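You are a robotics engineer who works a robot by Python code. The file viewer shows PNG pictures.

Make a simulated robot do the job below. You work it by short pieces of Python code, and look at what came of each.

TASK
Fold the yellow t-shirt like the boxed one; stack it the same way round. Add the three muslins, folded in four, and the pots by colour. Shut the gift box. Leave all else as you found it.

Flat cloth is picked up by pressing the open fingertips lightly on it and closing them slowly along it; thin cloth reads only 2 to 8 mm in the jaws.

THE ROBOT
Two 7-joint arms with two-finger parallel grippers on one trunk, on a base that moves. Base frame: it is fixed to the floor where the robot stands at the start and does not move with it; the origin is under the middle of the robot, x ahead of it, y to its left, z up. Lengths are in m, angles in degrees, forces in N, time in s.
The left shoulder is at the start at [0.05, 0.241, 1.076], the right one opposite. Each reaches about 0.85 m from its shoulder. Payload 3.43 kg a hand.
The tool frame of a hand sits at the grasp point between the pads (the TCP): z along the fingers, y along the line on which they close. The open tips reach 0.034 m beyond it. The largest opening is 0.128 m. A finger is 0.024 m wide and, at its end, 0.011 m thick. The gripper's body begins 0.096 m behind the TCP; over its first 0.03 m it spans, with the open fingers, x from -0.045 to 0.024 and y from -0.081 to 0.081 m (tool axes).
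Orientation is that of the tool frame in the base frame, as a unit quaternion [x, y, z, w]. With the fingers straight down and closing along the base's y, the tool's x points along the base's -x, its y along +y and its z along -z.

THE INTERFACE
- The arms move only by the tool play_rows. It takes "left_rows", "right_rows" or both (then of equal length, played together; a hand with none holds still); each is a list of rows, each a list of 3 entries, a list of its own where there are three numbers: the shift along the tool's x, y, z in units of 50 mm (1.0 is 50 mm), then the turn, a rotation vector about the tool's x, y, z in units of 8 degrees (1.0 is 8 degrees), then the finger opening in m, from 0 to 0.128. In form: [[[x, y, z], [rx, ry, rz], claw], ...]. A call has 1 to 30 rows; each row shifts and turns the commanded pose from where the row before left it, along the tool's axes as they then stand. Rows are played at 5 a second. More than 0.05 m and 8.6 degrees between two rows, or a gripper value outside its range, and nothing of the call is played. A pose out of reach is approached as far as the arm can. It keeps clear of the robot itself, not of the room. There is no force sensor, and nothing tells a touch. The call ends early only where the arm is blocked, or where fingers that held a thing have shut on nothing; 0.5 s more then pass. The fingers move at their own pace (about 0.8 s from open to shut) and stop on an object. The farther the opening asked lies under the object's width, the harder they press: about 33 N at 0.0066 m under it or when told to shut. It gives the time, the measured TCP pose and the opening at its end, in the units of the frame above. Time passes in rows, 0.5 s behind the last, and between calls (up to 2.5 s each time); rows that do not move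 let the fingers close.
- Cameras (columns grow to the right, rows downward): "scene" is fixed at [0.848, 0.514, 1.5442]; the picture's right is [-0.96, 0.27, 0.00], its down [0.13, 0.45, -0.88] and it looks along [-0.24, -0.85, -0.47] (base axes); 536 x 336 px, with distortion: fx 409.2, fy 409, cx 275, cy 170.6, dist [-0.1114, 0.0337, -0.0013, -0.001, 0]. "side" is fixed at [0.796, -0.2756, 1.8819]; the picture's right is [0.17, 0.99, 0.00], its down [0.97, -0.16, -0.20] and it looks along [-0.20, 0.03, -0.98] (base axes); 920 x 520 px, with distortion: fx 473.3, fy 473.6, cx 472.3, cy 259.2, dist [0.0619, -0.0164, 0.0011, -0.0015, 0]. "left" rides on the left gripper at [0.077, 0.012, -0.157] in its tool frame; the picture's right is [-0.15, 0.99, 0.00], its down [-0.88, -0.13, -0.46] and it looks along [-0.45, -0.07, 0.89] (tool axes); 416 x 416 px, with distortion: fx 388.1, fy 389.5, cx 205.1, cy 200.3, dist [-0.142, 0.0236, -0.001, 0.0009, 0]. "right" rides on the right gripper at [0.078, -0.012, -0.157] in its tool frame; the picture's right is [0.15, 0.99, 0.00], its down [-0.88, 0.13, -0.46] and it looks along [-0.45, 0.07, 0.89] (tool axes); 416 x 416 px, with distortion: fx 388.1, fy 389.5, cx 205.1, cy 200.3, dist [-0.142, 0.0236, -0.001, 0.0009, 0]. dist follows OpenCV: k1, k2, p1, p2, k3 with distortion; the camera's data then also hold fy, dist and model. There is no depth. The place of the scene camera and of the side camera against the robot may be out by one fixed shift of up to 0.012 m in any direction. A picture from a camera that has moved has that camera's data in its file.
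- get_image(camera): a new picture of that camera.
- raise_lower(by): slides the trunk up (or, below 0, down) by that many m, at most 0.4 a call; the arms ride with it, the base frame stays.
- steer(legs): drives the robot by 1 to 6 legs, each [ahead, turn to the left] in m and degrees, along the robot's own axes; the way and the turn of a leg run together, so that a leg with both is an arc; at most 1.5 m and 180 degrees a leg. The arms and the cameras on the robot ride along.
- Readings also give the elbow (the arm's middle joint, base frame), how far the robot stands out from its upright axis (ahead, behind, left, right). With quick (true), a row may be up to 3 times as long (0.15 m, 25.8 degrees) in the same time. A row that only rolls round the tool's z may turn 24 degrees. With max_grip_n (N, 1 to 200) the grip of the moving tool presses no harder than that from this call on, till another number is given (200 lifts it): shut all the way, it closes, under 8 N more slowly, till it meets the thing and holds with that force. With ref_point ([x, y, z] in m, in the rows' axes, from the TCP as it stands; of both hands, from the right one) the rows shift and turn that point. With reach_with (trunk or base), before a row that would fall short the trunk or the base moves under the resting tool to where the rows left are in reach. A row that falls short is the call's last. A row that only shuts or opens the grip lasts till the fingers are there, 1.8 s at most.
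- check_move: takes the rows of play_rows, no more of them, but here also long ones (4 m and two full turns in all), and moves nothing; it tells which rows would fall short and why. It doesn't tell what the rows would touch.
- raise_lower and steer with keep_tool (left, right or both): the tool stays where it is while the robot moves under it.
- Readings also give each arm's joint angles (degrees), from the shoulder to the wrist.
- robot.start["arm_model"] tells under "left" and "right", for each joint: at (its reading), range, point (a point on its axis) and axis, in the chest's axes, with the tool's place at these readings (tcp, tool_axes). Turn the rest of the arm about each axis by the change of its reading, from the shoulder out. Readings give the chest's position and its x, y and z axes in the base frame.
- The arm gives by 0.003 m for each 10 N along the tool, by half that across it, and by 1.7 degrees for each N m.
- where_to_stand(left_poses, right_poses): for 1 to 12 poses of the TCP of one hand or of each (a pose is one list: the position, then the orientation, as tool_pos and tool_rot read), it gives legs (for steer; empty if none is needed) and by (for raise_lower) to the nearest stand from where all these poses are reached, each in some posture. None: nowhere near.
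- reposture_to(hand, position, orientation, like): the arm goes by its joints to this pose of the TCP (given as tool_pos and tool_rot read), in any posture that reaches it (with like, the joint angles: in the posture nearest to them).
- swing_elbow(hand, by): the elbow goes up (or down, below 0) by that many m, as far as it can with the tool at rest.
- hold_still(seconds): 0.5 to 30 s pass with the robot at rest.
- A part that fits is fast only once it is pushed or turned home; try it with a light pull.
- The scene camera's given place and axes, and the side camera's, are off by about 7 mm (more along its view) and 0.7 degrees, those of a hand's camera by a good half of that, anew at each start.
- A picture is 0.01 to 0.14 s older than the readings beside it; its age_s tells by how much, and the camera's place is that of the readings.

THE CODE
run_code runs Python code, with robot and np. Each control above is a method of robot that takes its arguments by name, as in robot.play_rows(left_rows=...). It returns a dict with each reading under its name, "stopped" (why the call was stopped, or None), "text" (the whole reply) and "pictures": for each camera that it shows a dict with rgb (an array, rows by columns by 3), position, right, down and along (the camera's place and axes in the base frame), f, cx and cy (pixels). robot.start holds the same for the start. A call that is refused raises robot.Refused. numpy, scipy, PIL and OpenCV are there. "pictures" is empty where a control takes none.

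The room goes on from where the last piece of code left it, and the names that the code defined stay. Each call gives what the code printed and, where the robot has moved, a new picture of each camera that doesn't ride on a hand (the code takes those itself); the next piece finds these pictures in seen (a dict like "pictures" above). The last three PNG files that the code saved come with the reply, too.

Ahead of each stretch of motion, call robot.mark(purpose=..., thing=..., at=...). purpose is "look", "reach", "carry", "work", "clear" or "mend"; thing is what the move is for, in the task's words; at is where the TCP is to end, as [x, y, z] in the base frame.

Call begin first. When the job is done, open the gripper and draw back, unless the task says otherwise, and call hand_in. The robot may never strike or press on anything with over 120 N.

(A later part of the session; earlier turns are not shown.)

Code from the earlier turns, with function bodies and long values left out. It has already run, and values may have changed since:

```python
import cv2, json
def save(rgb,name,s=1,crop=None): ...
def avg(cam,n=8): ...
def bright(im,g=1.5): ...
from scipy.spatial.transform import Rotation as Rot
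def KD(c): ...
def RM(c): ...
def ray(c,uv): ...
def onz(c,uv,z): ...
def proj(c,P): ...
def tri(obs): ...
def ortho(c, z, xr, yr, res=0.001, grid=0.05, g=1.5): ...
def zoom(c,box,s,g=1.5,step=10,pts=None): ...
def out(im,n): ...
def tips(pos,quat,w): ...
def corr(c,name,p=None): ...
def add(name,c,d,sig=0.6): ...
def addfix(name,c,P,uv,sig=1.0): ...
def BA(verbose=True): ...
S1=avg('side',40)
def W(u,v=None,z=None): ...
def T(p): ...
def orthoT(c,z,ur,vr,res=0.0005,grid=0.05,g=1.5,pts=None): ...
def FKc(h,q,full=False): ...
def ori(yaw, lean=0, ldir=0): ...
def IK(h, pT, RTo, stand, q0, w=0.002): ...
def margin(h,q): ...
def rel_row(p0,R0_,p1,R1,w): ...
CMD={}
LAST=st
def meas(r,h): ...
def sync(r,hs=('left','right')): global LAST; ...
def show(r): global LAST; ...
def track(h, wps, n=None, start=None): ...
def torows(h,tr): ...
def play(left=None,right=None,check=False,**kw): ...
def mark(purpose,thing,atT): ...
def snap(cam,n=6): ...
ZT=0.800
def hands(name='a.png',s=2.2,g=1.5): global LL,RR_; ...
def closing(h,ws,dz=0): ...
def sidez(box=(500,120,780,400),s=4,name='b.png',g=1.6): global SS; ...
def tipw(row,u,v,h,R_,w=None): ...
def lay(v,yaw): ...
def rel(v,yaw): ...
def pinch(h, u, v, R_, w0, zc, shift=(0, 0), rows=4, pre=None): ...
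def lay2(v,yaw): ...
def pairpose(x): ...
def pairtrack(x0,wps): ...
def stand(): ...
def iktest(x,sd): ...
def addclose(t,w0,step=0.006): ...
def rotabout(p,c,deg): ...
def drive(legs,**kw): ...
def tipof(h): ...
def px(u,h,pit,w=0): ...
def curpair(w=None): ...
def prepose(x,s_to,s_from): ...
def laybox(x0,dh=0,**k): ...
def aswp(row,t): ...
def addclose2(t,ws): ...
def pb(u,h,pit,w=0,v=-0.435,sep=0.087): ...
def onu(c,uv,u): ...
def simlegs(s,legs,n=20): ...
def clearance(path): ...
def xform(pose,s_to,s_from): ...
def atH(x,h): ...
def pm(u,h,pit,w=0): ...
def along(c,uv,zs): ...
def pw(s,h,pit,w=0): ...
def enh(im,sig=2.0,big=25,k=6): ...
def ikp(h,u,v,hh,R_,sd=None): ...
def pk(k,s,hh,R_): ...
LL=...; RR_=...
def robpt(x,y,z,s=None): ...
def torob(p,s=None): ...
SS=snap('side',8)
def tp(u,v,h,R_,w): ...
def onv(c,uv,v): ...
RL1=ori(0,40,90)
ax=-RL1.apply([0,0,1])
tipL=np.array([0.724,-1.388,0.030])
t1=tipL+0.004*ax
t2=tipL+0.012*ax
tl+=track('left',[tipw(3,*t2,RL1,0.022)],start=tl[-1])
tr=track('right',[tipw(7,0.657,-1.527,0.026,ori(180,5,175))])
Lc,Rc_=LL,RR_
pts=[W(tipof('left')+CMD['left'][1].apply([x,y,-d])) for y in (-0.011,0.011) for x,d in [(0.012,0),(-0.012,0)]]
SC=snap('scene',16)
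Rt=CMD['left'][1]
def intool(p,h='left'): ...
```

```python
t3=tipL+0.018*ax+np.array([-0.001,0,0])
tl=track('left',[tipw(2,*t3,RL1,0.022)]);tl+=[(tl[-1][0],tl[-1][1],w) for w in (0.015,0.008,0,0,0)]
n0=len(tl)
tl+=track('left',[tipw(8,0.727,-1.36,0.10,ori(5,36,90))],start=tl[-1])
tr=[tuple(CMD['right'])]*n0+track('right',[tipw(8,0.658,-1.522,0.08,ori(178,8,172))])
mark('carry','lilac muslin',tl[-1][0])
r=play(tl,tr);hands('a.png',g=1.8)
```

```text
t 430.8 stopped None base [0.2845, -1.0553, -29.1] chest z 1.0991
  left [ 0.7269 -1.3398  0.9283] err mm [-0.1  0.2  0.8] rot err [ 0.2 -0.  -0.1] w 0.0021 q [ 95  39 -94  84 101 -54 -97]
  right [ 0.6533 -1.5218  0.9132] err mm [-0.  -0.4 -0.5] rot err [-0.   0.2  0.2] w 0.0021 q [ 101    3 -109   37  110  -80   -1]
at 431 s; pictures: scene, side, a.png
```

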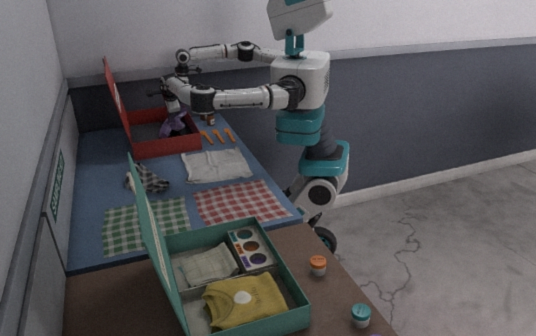

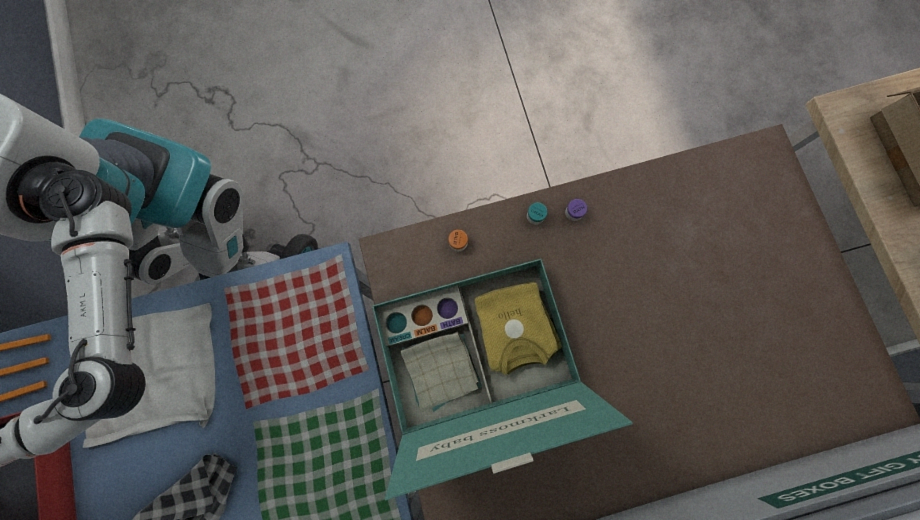

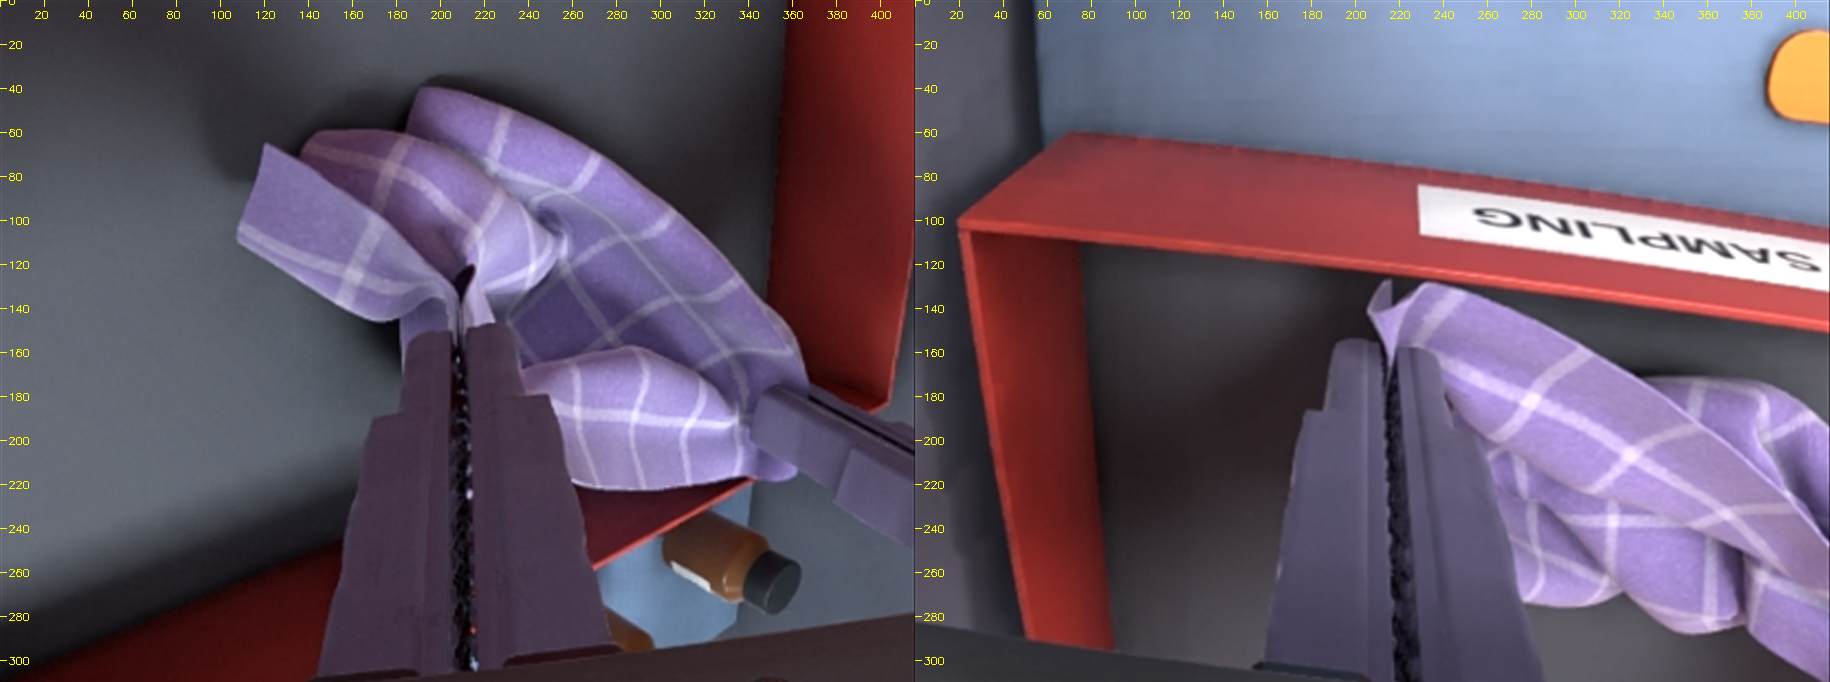

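```python
out(zoom(LL,(100,50,290,200),6.5,1.8,10),'a.png')
SC=snap('scene',16);out(zoom(SC,(145,90,205,145),18,1.7,5),'b.png')
out(zoom(RR_,(230,150,416,335),6,1.7,10),'c.png')
```

```text
at 431 s; pictures: a.png, b.png, c.png
```

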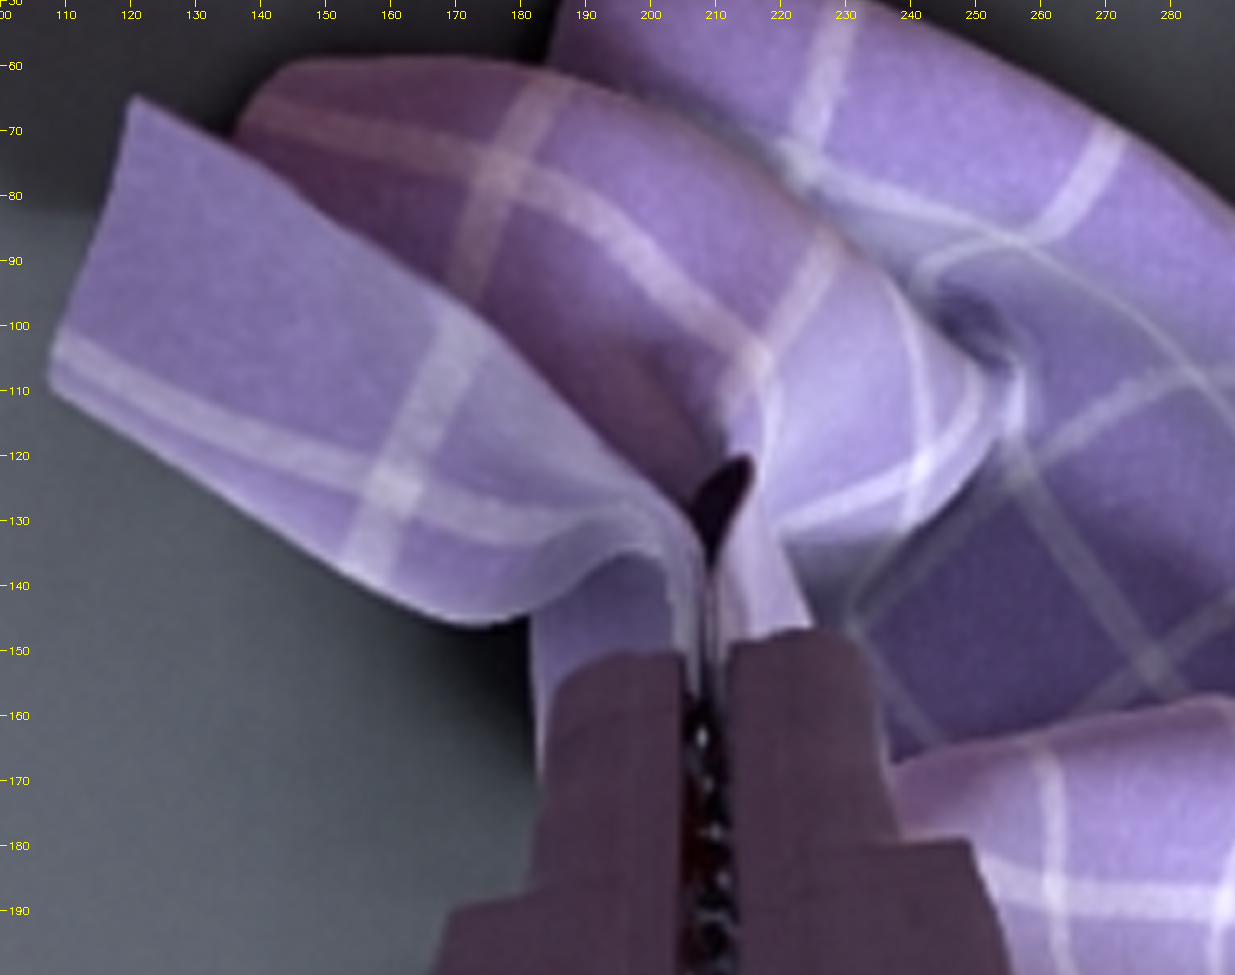

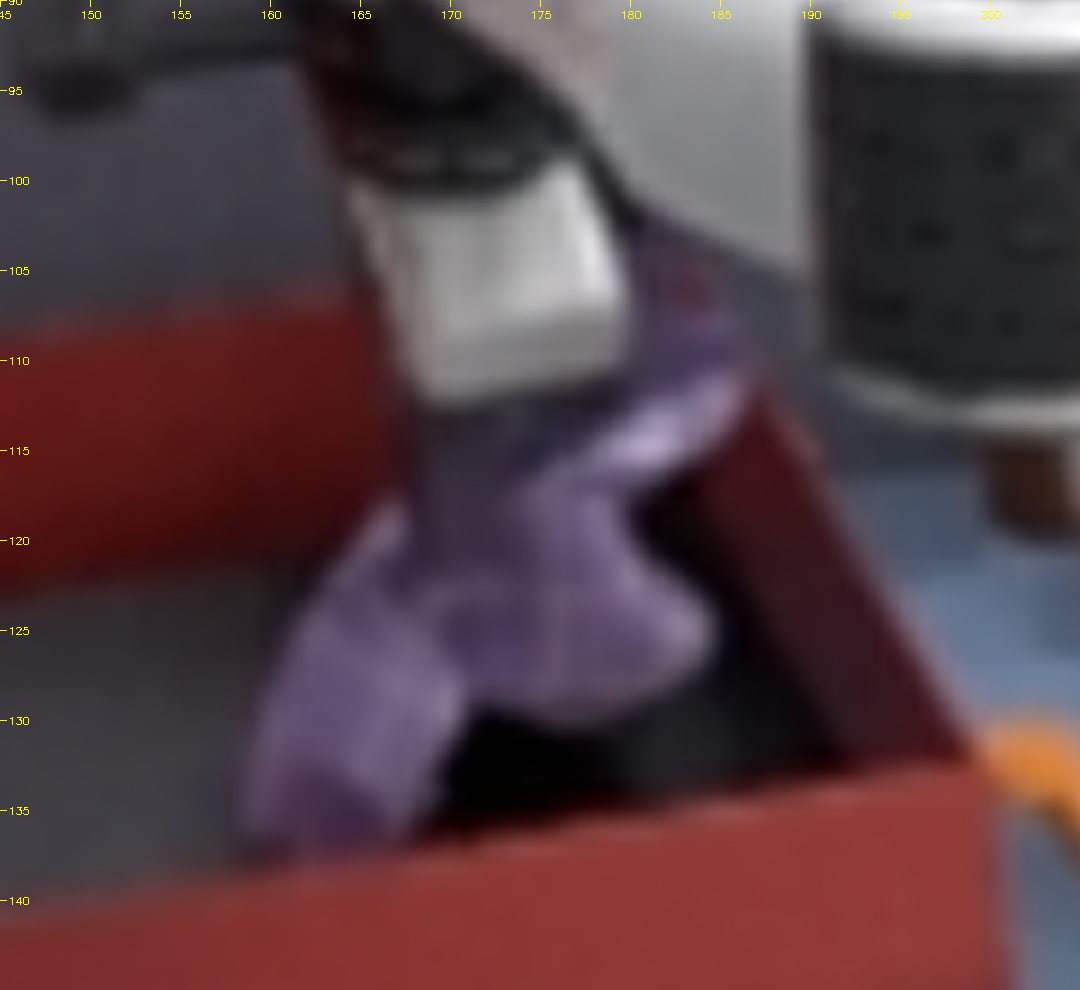

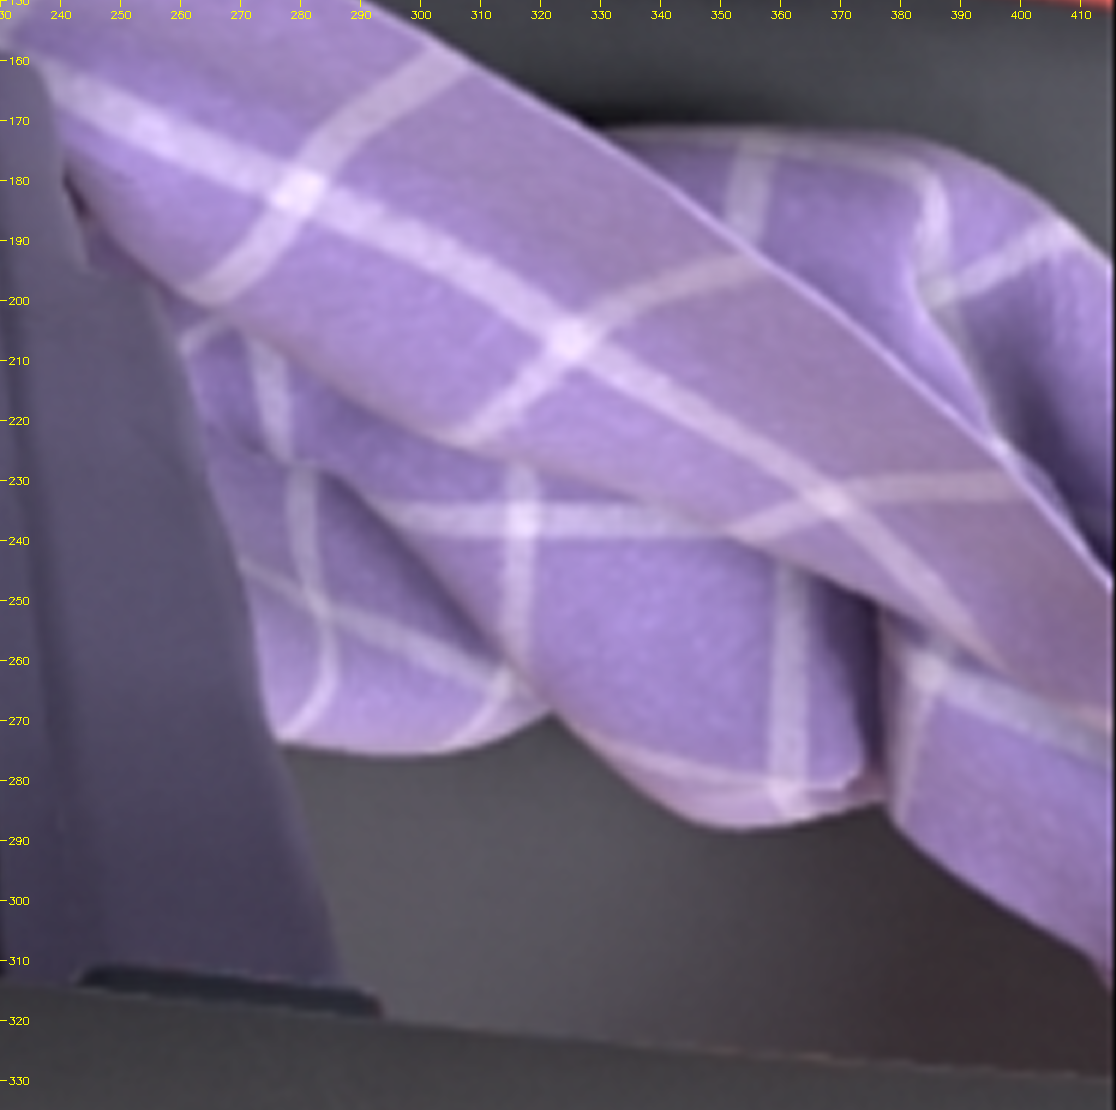

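```python
s0=stand();hd=s0[2]
def pitchR(pit,az): d=np.radians(az);return Rot.from_rotvec(np.array([-np.sin(d),np.cos(d),0])*np.radians(pit))
pl=robpt(0.50,0.13,0,s0);pr=robpt(0.50,-0.05,0,s0)
RLc=pitchR(18,hd+180)*ori(hd+90,25,hd+90);RRc=pitchR(18,hd+180)*ori(hd+90,4,hd-90)
tl=track('left',[tipw(10,0.715,-1.335,0.22,ori(25,30,85)),tipw(24,pl[0],pl[1],0.32,RLc)])
tr=track('right',[tipw(10,0.635,-1.492,0.21,ori(135,14,170)),tipw(24,pr[0],pr[1],0.32,RRc)])
r=play(tl,tr,check=True)
print('sep',[round(float(np.linalg.norm((a[0]+a[1].apply([0,0,.034]))-(b[0]+b[1].apply([0,0,.034])))),3) for a,b in zip(tl,tr)][::3])
legs=[[-0.3,-60],[-1.09,0],[0,95.3]]
path=simlegs(s0,legs);print(path[[20,40,60]].round(3),'leg clearance',round(clearance(path),3))
for h,t in (('left',tl),('right',tr)):
    q0=np.array(LAST[h+'_joint angles'])
    for k in (5,11,17,23):
        q=IK(h,t[k][0],t[k][1],s0,q0,0.001);q0=q[0];print(h,k,q[0].round(0),q[1].round(4),q[2].round(2))
    el=torob(q[2],s0);tc=torob(t[-1][0],s0)
    print('min v elbow',min(robpt(*el,tuple(s))[1] for s in path).round(3),'min v tcp',min(robpt(*tc,tuple(s))[1] for s in path).round(3),'max u elbow',max(robpt(*el,tuple(s))[0] for s in path).round(3))
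```

```text
left rows 24 max step 0.33 max turn 0.36
right rows 24 max step 0.36 max turn 0.95
every row is in reach
sep [0.177, 0.177, 0.177, 0.176, 0.177, 0.177, 0.179, 0.18]
[[  0.049  -0.82  -95.3  ]
 [  0.15    0.266 -95.3  ]
 [  0.15    0.266  -0.   ]] leg clearance 0.154
left 5 [ 97.  37. -84.  81. 101. -70. -85.] 0.0 [ 0.66 -0.92  1.13]
left 11 [107.  37. -84.  79. 108. -79. -71.] 0.0 [ 0.65 -0.92  1.18]
left 17 [116.  43. -85.  87. 113. -82. -51.] 0.0 [ 0.64 -0.88  1.21]
left 23 [121.  45. -86.  92. 116. -84. -41.] 0.0 [ 0.63 -0.86  1.22]
min v elbow -1.108 min v tcp -1.357 max u elbow 0.662
right 5 [105.   9. -98.  48. 103. -85.  27.] 0.0 [ 0.3  -1.5   1.18]
right 11 [116.  13. -99.  60. 107. -87.  68.] 0.0 [ 0.27 -1.51  1.23]
right 17 [ 128.   18. -100.   75.  113.  -87.  122.] 0.0 [ 0.22 -1.51  1.28]
right 23 [ 137.   18. -105.   81.  120.  -86.  149.] 0.0 [ 0.2  -1.49  1.32]
min v elbow -1.489 min v tcp -1.441 max u elbow 0.409
at 431 s; pictures: scene, side
```

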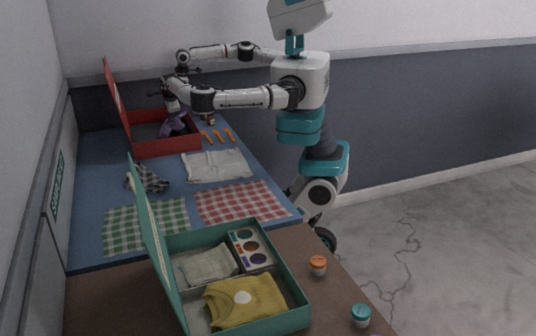

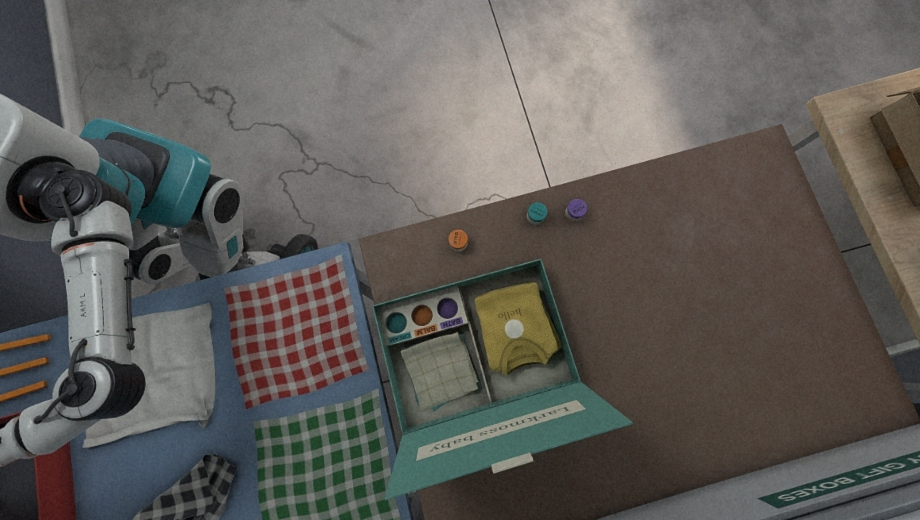

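```python
RRc=pitchR(18,hd+180)*ori(hd+108,4,hd-90)
tl=track('left',[tipw(9,0.715,-1.335,0.22,ori(25,30,85)),tipw(21,pl[0],pl[1],0.32,RLc)])
tr=track('right',[tipw(9,0.635,-1.492,0.21,ori(140,14,170)),tipw(21,pr[0],pr[1],0.32,RRc)])
mark('carry','lilac muslin',tl[-1][0])
r=play(tl,tr);hands('a.png',g=1.6)
SC=snap('scene',10);out(zoom(SC,(130,10,280,160),6,1.5,10),'b.png')
```

```text
t 435.5 stopped None base [0.2845, -1.0553, -29.1] chest z 1.0984
  left [ 0.6522 -1.2458  1.1497] err mm [-0.4 -0.4  0.4] rot err [ 0.3 -0.1  0. ] w 0.0021 q [125  45 -90  92 119 -82 -42]
  right [ 0.5381 -1.4062  1.1522] err mm [-0.  -0.8 -0.1] rot err [0.  0.4 0.2] w 0.0021 q [ 141   17 -111   80  125  -84  129]
at 436 s; pictures: scene, side, a.png, b.png
```

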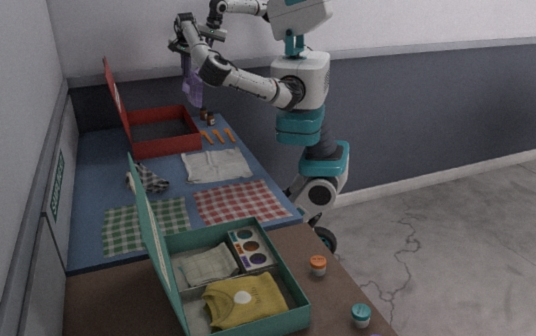

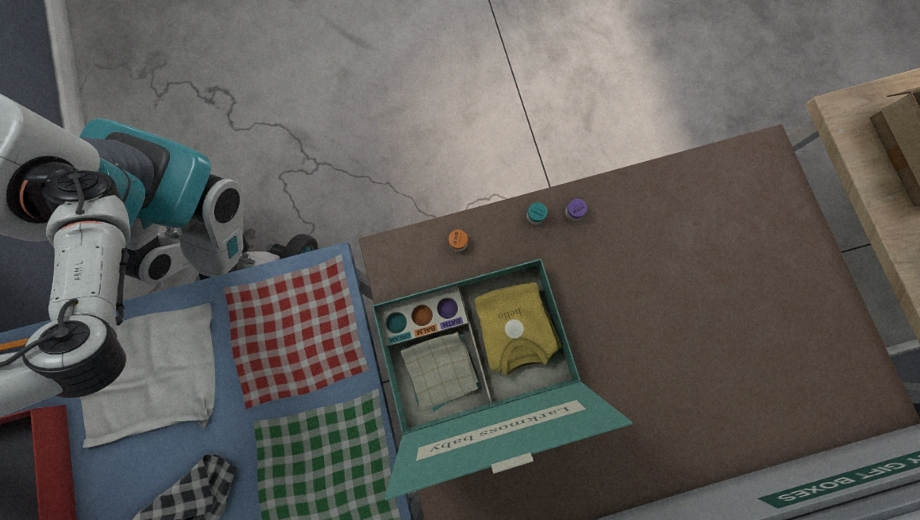

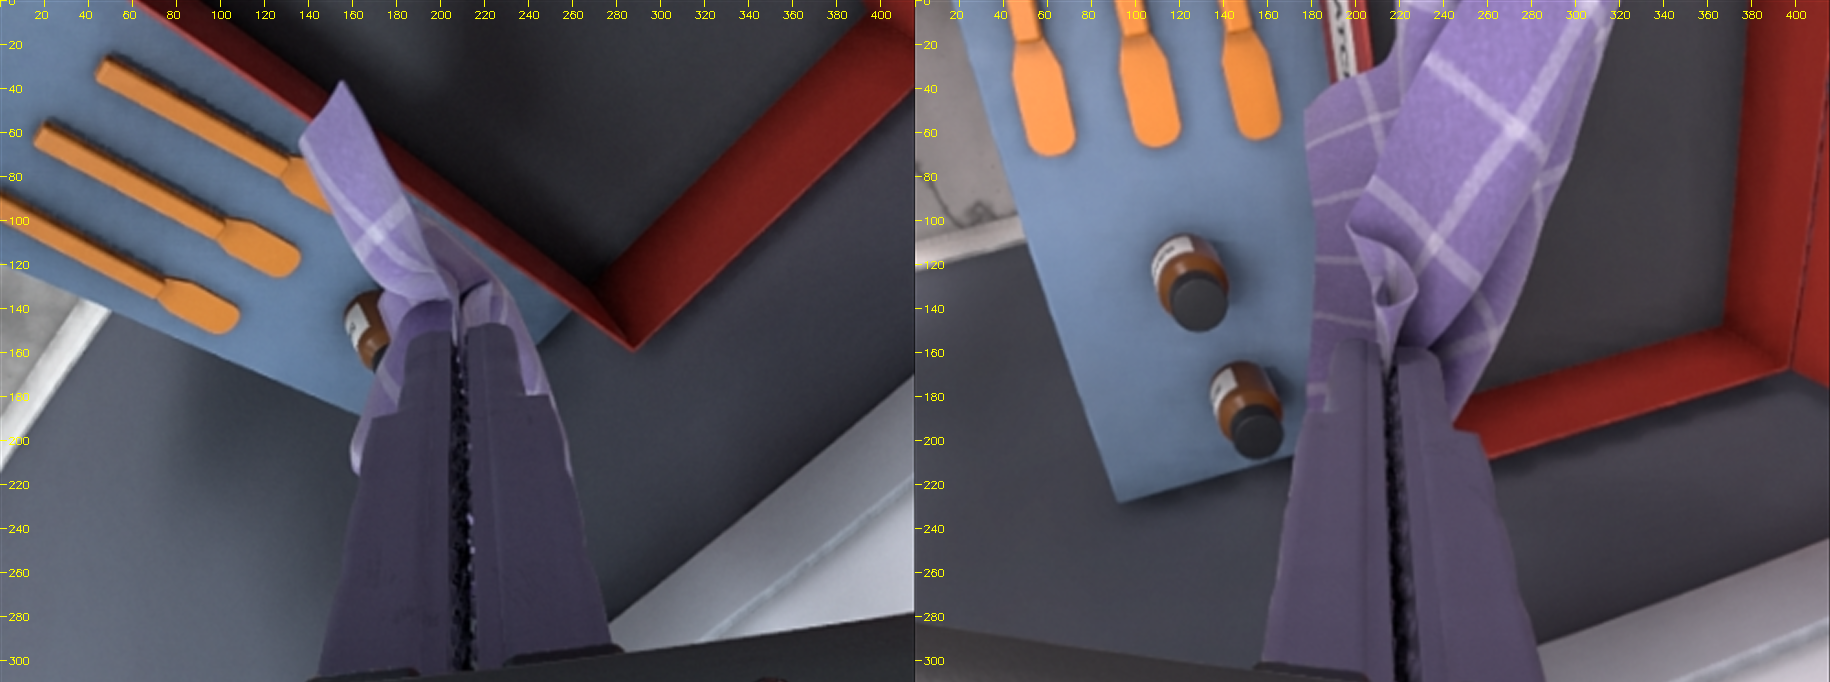

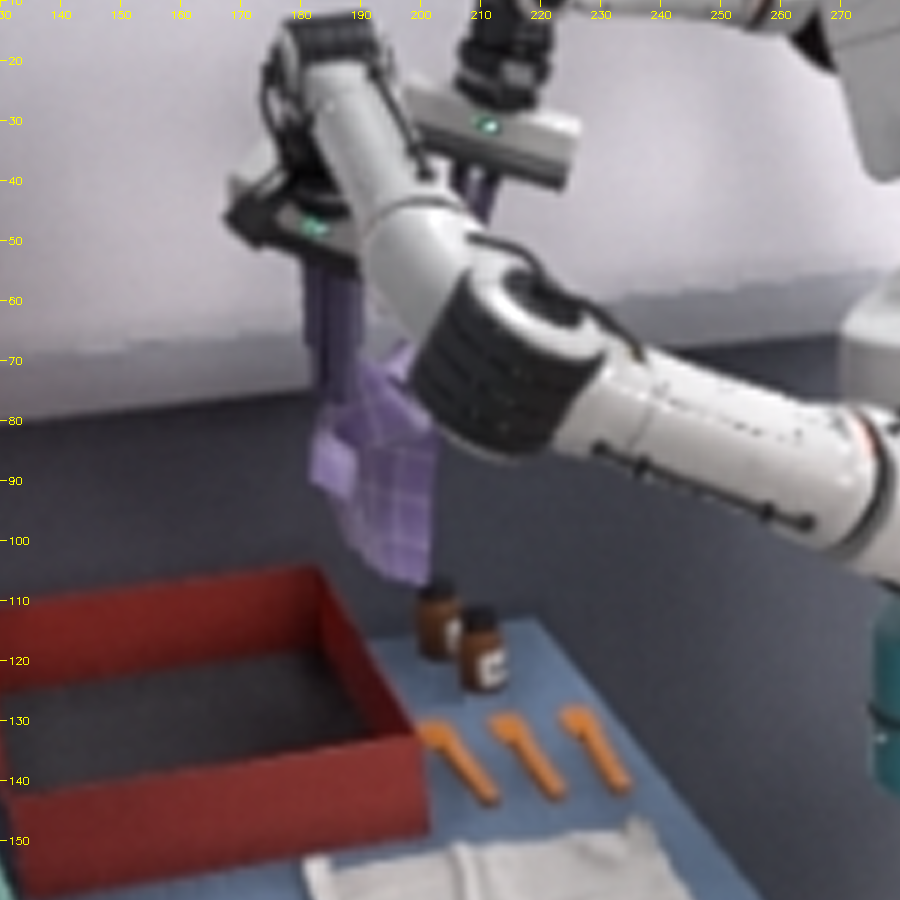

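```python
mark('carry','lilac muslin',(0.64,0.41,1.15))
r=drive(legs)
print(np.round(stand(),3),tipof('left').round(3),tipof('right').round(3))
hands('a.png',g=1.6)
SC=snap('scene',10);out(cv2.resize(bright(SC['rgb'],1.3),None,fx=2.6,fy=2.6,interpolation=cv2.INTER_CUBIC),'c.png')
sidez((500,80,860,380),3.6)
```

```text
t 448.1 stopped None base [0.1157, 0.2916, 7.3] chest z 1.0984
  left [0.6337 0.4262 1.1495] err mm [0. 0. 0.] rot err [0. 0. 0.] w 0.0021 q [124  45 -90  92 119 -82 -42]
  right [0.6355 0.2288 1.1519] err mm [0. 0. 0.] rot err [0. 0. 0.] w 0.0021 q [ 141   17 -110   81  124  -83  129]
[0.147 0.277 1.1   1.098] [0.644 0.412 1.12 ] [0.646 0.231 1.12 ]
at 448 s; pictures: scene, side, a.png, c.png, b.png
```

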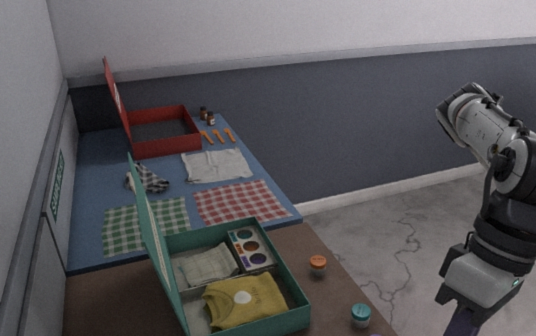

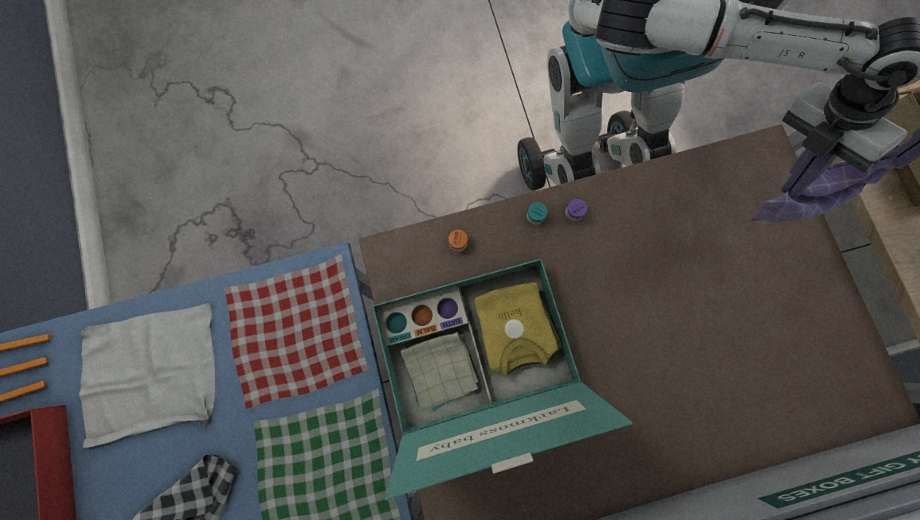

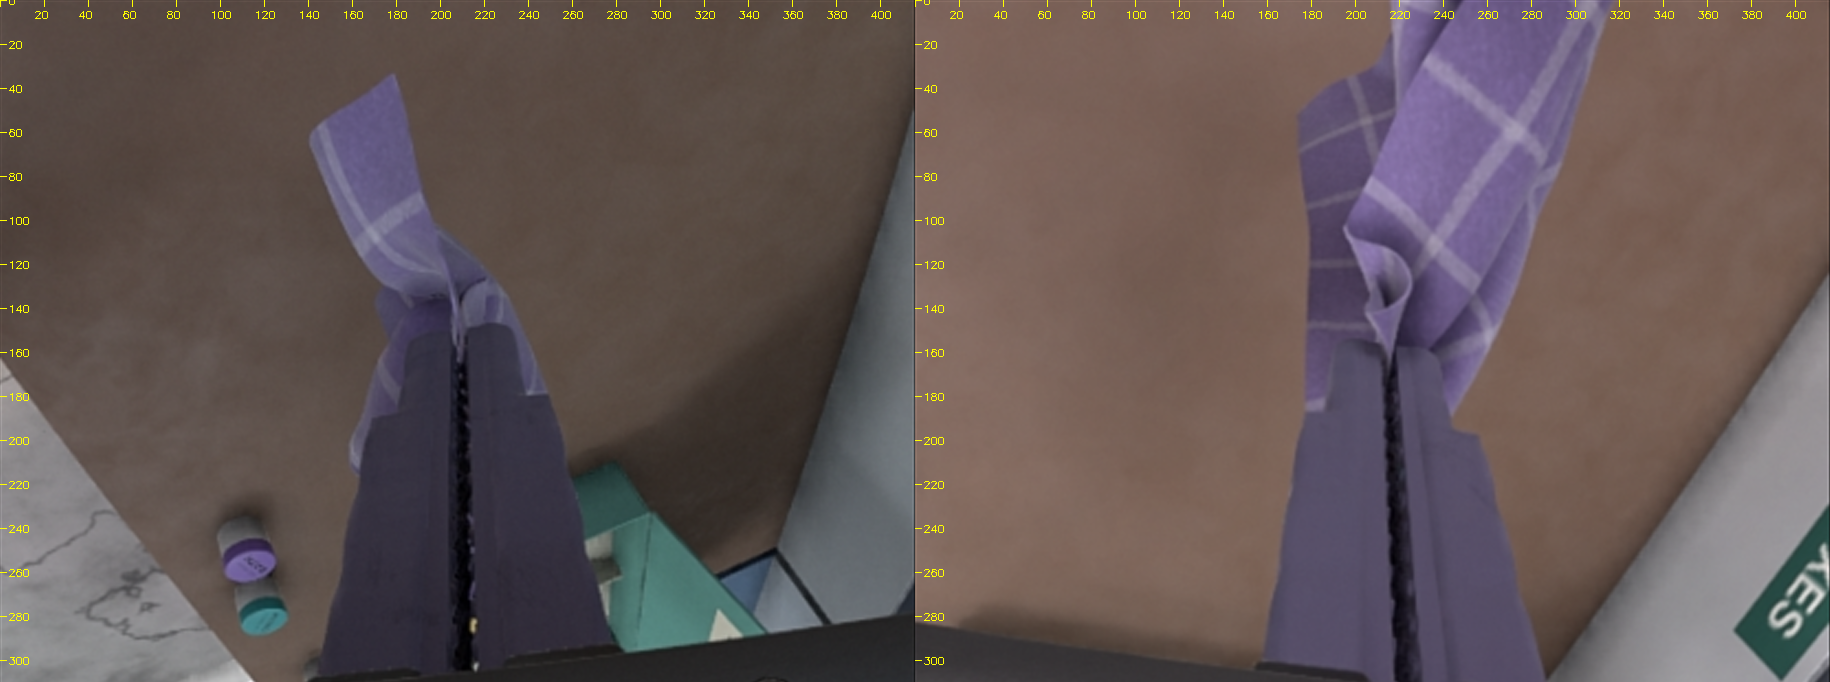

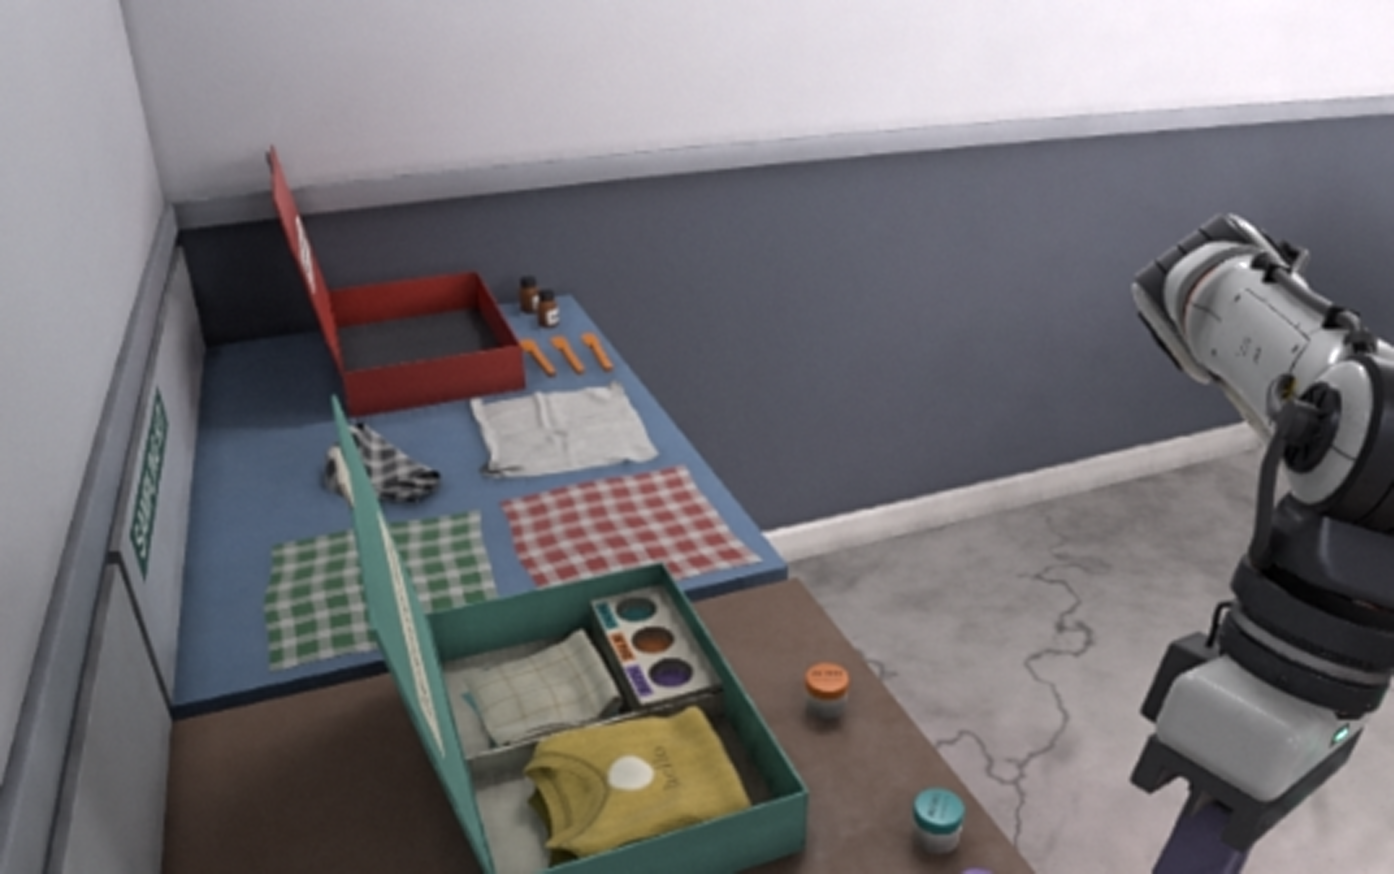

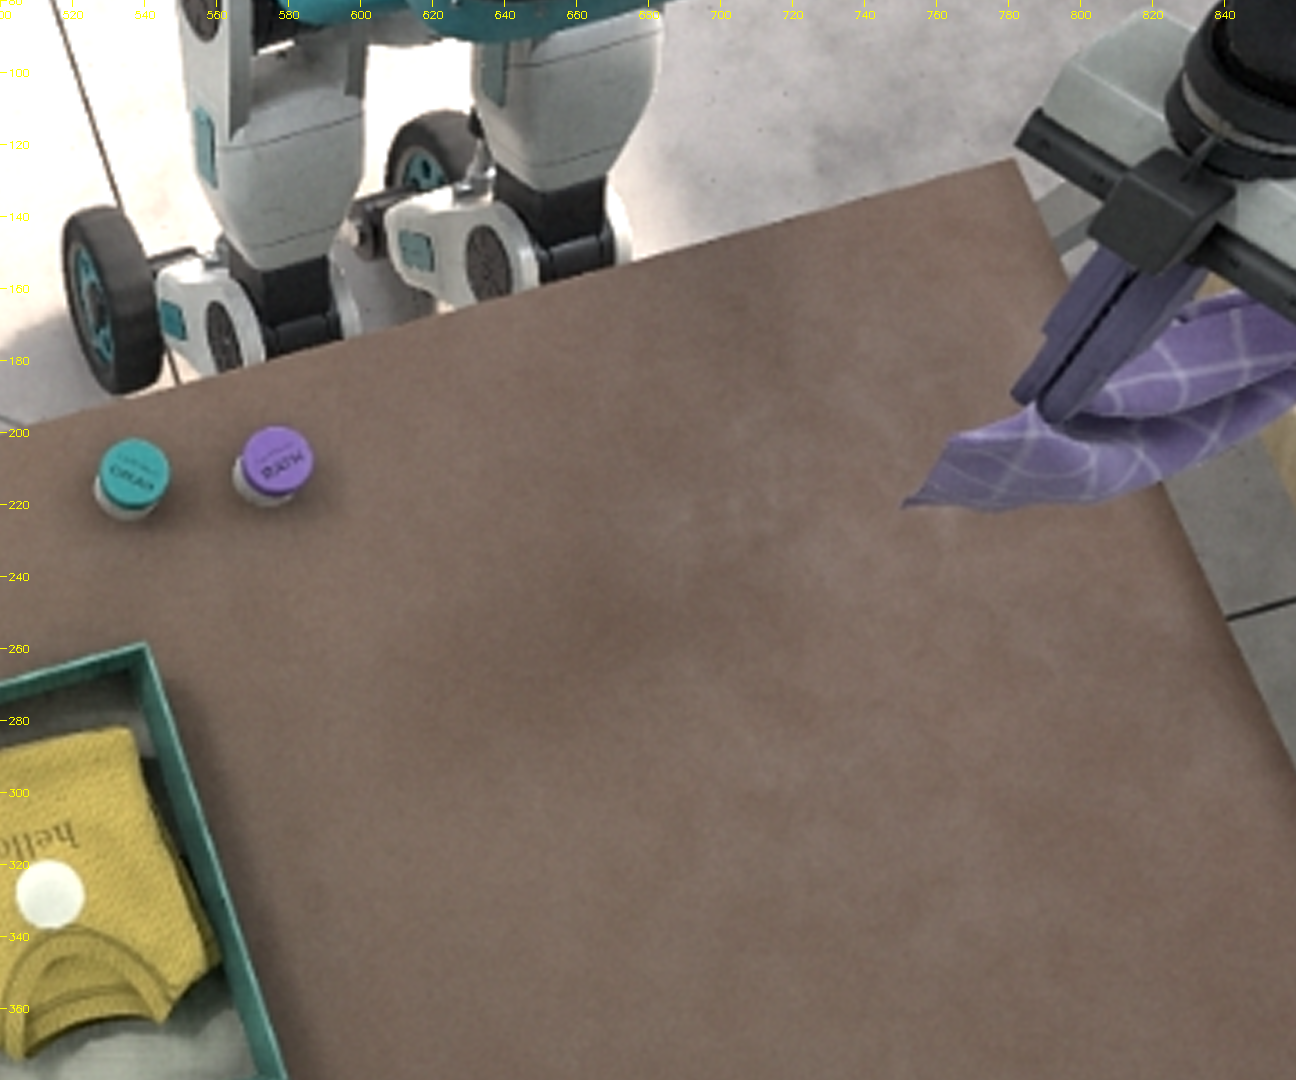

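```python
s0=stand()
az=110;a_=np.radians(az)
tR=np.array([0.60,0.14,0.385]);tL=tR+np.array([0.075*np.cos(a_),0.075*np.sin(a_),-0.185])
RRg=pitchR(10,az+90)*ori(az+4,18,az+180);RLg=ori(az,65,az)
ikp('right',*tR,RRg);ikp('left',*tL,RLg)
def tippos(t): return t[0]+t[1].apply([0,0,0.034])
mR=np.array([0.62,0.17,0.36]);mL=mR+np.array([-0.02,0.16,-0.105])
tl=track('left',[tipw(7,*mL,pitchR(8,190)*ori(100,45,100)),tipw(14,*tL,RLg)]);tr=track('right',[tipw(14,*tR,RRg)])
print([round(float(np.linalg.norm(tippos(a)-tippos(b))),3) for a,b in zip(tl,tr)])
r=play(tl,tr,check=True)
print(proj(SS,[W(tL+[0,0,ZT]),W(tR+[0,0,ZT])]),proj(SC,[W(tL+[0,0,ZT]),W(tR+[0,0,ZT])]))
```

```text
right (np.float64(0.6), np.float64(0.14), np.float64(0.385)) [ 136.   35.  -98.   73.  135. -101.  113.] 0.0 m 14 [ 0.39 -0.12  1.29]
   left (np.float64(0.5743484892505748), np.float64(0.21047694655894314), np.float64(0.2)) [ 80.  45. -76. 127.  73. -36.  17.] 0.0 m 17 [0.42 0.73 1.06]
[0.179, 0.175, 0.172, 0.169, 0.168, 0.171, 0.175, 0.179, 0.182, 0.186, 0.19, 0.194, 0.198, 0.2]
left rows 14 max step 0.51 max turn 0.55
right rows 14 max step 0.27 max turn 0.29
every row is in reach
[[726.8033 181.1602]
 [754.3232 164.6174]] [[444.897  409.7368]
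 [423.3653 286.5539]]
at 448 s; pictures: scene, side
```

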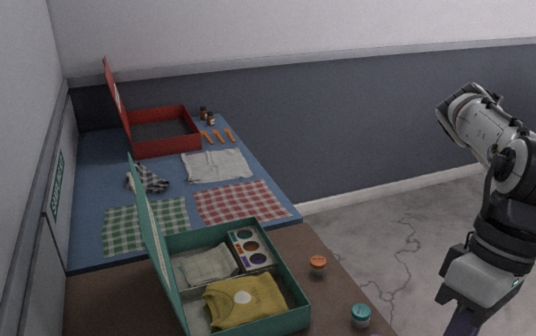

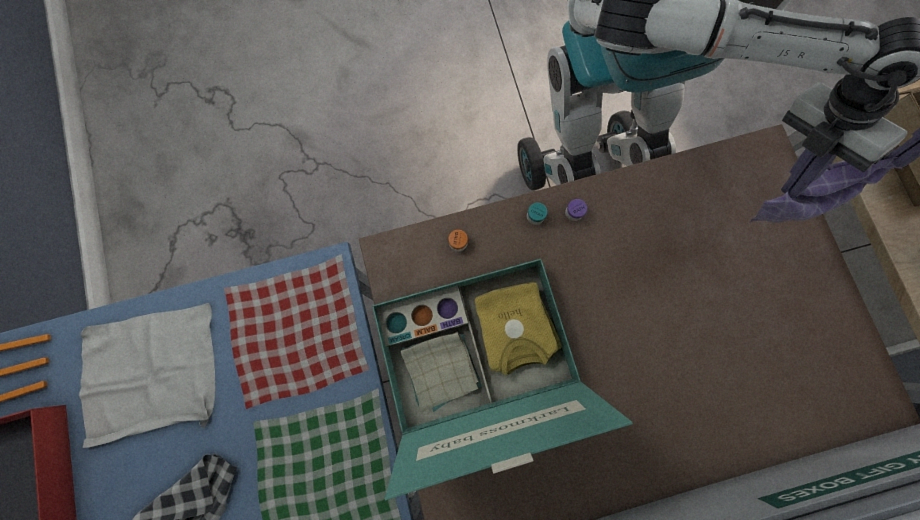

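```python
out(zoom(S1,(790,60,920,290),5,1.5,10),'a.png')
for z in (0.75,0.8,0.85): print(z,[T(onz(S1,q,z)).round(3) for q in [(813,100),(871,118),(916,205)]])
for z in (0.9,1.0,1.1): print(z,[T(onz(S1,q,z)).round(3) for q in [(880,113),(905,93)]])
```

```text
0.75 [array([0.375, 0.651, 0.75 ]), array([0.461, 0.766, 0.75 ]), array([0.699, 0.769, 0.75 ])]
0.8 [array([0.392, 0.606, 0.8  ]), array([0.474, 0.716, 0.8  ]), array([0.702, 0.72 , 0.8  ])]
0.85 [array([0.409, 0.562, 0.85 ]), array([0.488, 0.666, 0.85 ]), array([0.705, 0.67 , 0.85 ])]
0.9 [array([0.496, 0.639, 0.9  ]), array([0.467, 0.709, 0.9  ])]
1.0 [array([0.523, 0.538, 1.   ]), array([0.497, 0.601, 1.   ])]
1.1 [array([0.55 , 0.436, 1.1  ]), array([0.527, 0.492, 1.1  ])]
at 448 s; pictures: a.png
```

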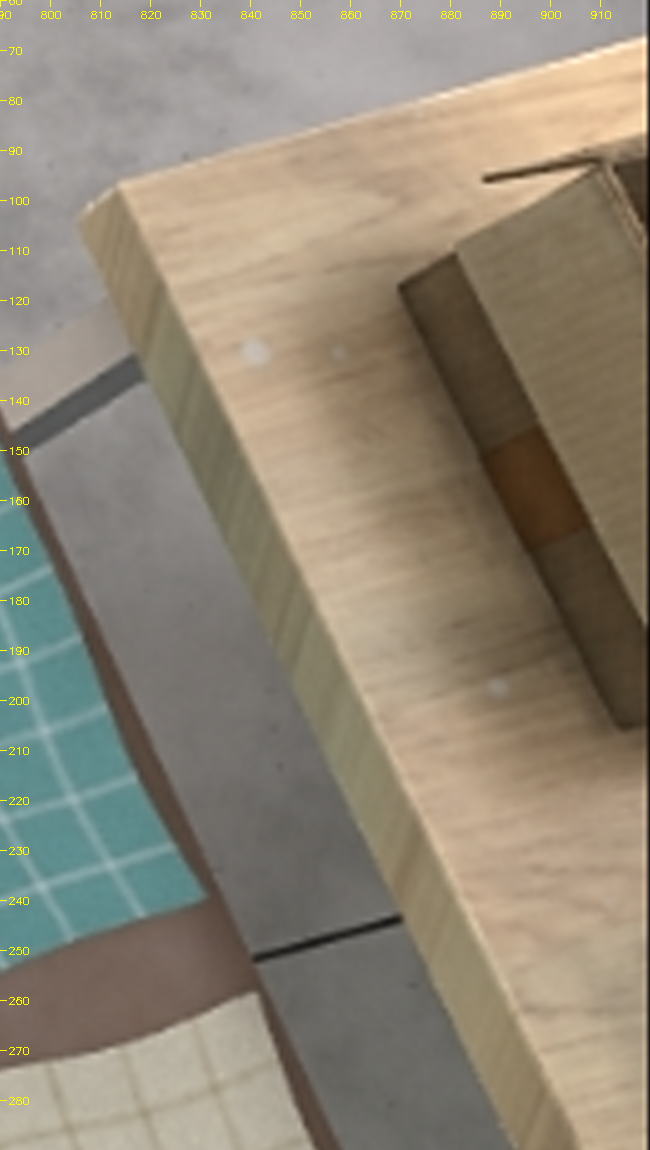

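```python
print(T(LAST['left_elbow']).round(3))
az=116;a_=np.radians(az)
tR=np.array([0.575,0.115,0.395]);tL=tR+np.array([0.08*np.cos(a_),0.08*np.sin(a_),-0.183])
RRg=pitchR(10,az+90)*ori(az,18,az+180);RLg=ori(az,58,az)
ikp('right',*tR,RRg);ikp('left',*tL,RLg)
mR=(tR+tipof('right')-[0,0,ZT])/2;mL=mR+np.array([-0.025,0.155,-0.105])
tl=track('left',[tipw(7,*mL,pitchR(9,190)*ori(103,41,103)),tipw(14,*tL,RLg)]);tr=track('right',[tipw(14,*tR,RRg)])
print([round(float(np.linalg.norm(tippos(a)-tippos(b))),3) for a,b in zip(tl,tr)])
r=play(tl,tr,check=True)
```

```text
[0.38  0.726 1.23 ]
   right (np.float64(0.575), np.float64(0.115), np.float64(0.395)) [ 139.   39. -100.   75.  138. -105.  111.] 0.0 m 10 [ 0.37 -0.14  1.29]
   left (np.float64(0.5399303082568737), np.float64(0.18690352370393337), np.float64(0.21200000000000002)) [ 86.  35. -73. 132.  63. -55.  40.] 0.0 m 12 [0.45 0.68 1.08]
[0.179, 0.177, 0.175, 0.175, 0.177, 0.182, 0.188, 0.192, 0.194, 0.194, 0.195, 0.197, 0.199, 0.2]
left rows 14 max step 0.58 max turn 0.52
right rows 14 max step 0.34 max turn 0.31
every row is in reach
at 448 s; pictures: scene, side
```

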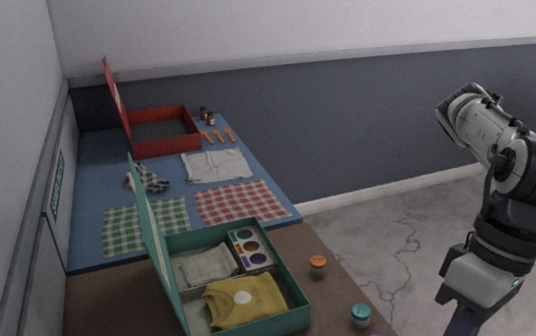

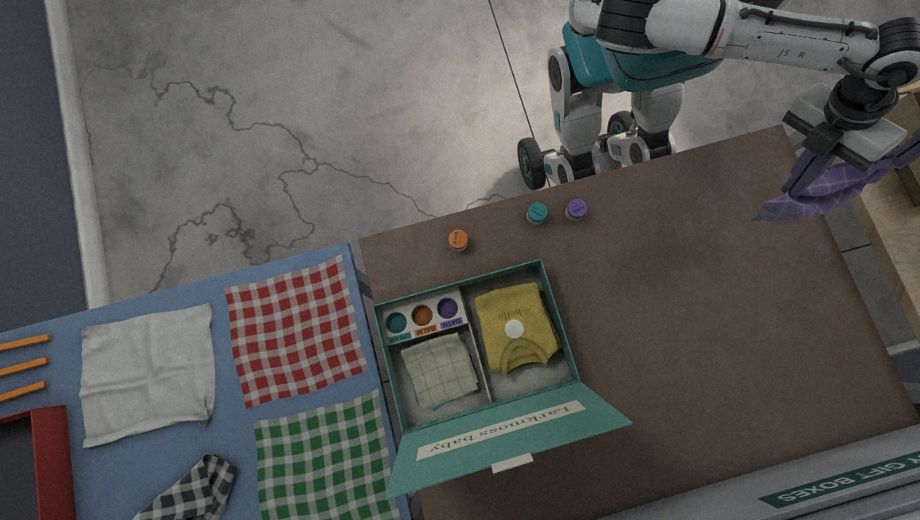

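```python
az=110;a_=np.radians(az)
tR=np.array([0.60,0.115,0.395]);tL=tR+np.array([0.08*np.cos(a_),0.08*np.sin(a_),-0.183])
RRg=pitchR(11,az+90)*ori(az+2,17,az+180);RLg=ori(az,56,az)
mR=(tR+tipof('right')-[0,0,ZT])/2;mL=mR+np.array([-0.02,0.155,-0.105])
tl=track('left',[tipw(7,*mL,pitchR(9,190)*ori(100,40,100)),tipw(14,*tL,RLg)]);tr=track('right',[tipw(14,*tR,RRg)])
r=play(tl,tr,check=True)
if 'every row' in r['text']:
    mark('mend','lilac muslin (free the second hem)',tl[-1][0])
    r=play(tl,tr);print(T(r['left_elbow']).round(3))
    hands('a.png',g=1.6);sidez((620,90,860,280),5)
    SC=snap('scene',10);out(zoom(SC,(340,190,536,336),6,1.5,10),'c.png')
```

```text
left rows 14 max step 0.55 max turn 0.48
right rows 14 max step 0.32 max turn 0.27
every row is in reach
t 451.5 stopped None base [0.1157, 0.2917, 7.2] chest z 1.0983
  left [0.5627 0.2158 1.0314] err mm [-0.3 -0.9  0.4] rot err [-0.1  0.1 -0.2] w 0.0021 q [ 113   37 -102  121   88  -28   22]
  right [0.5976 0.1029 1.2265] err mm [ 0.  -0.7 -0.4] rot err [-0.4  0.  -0.2] w 0.0021 q [ 141   36 -105   72  137 -102  111]
[0.429 0.692 1.196]
at 453 s; pictures: scene, side, a.png, b.png, c.png
```

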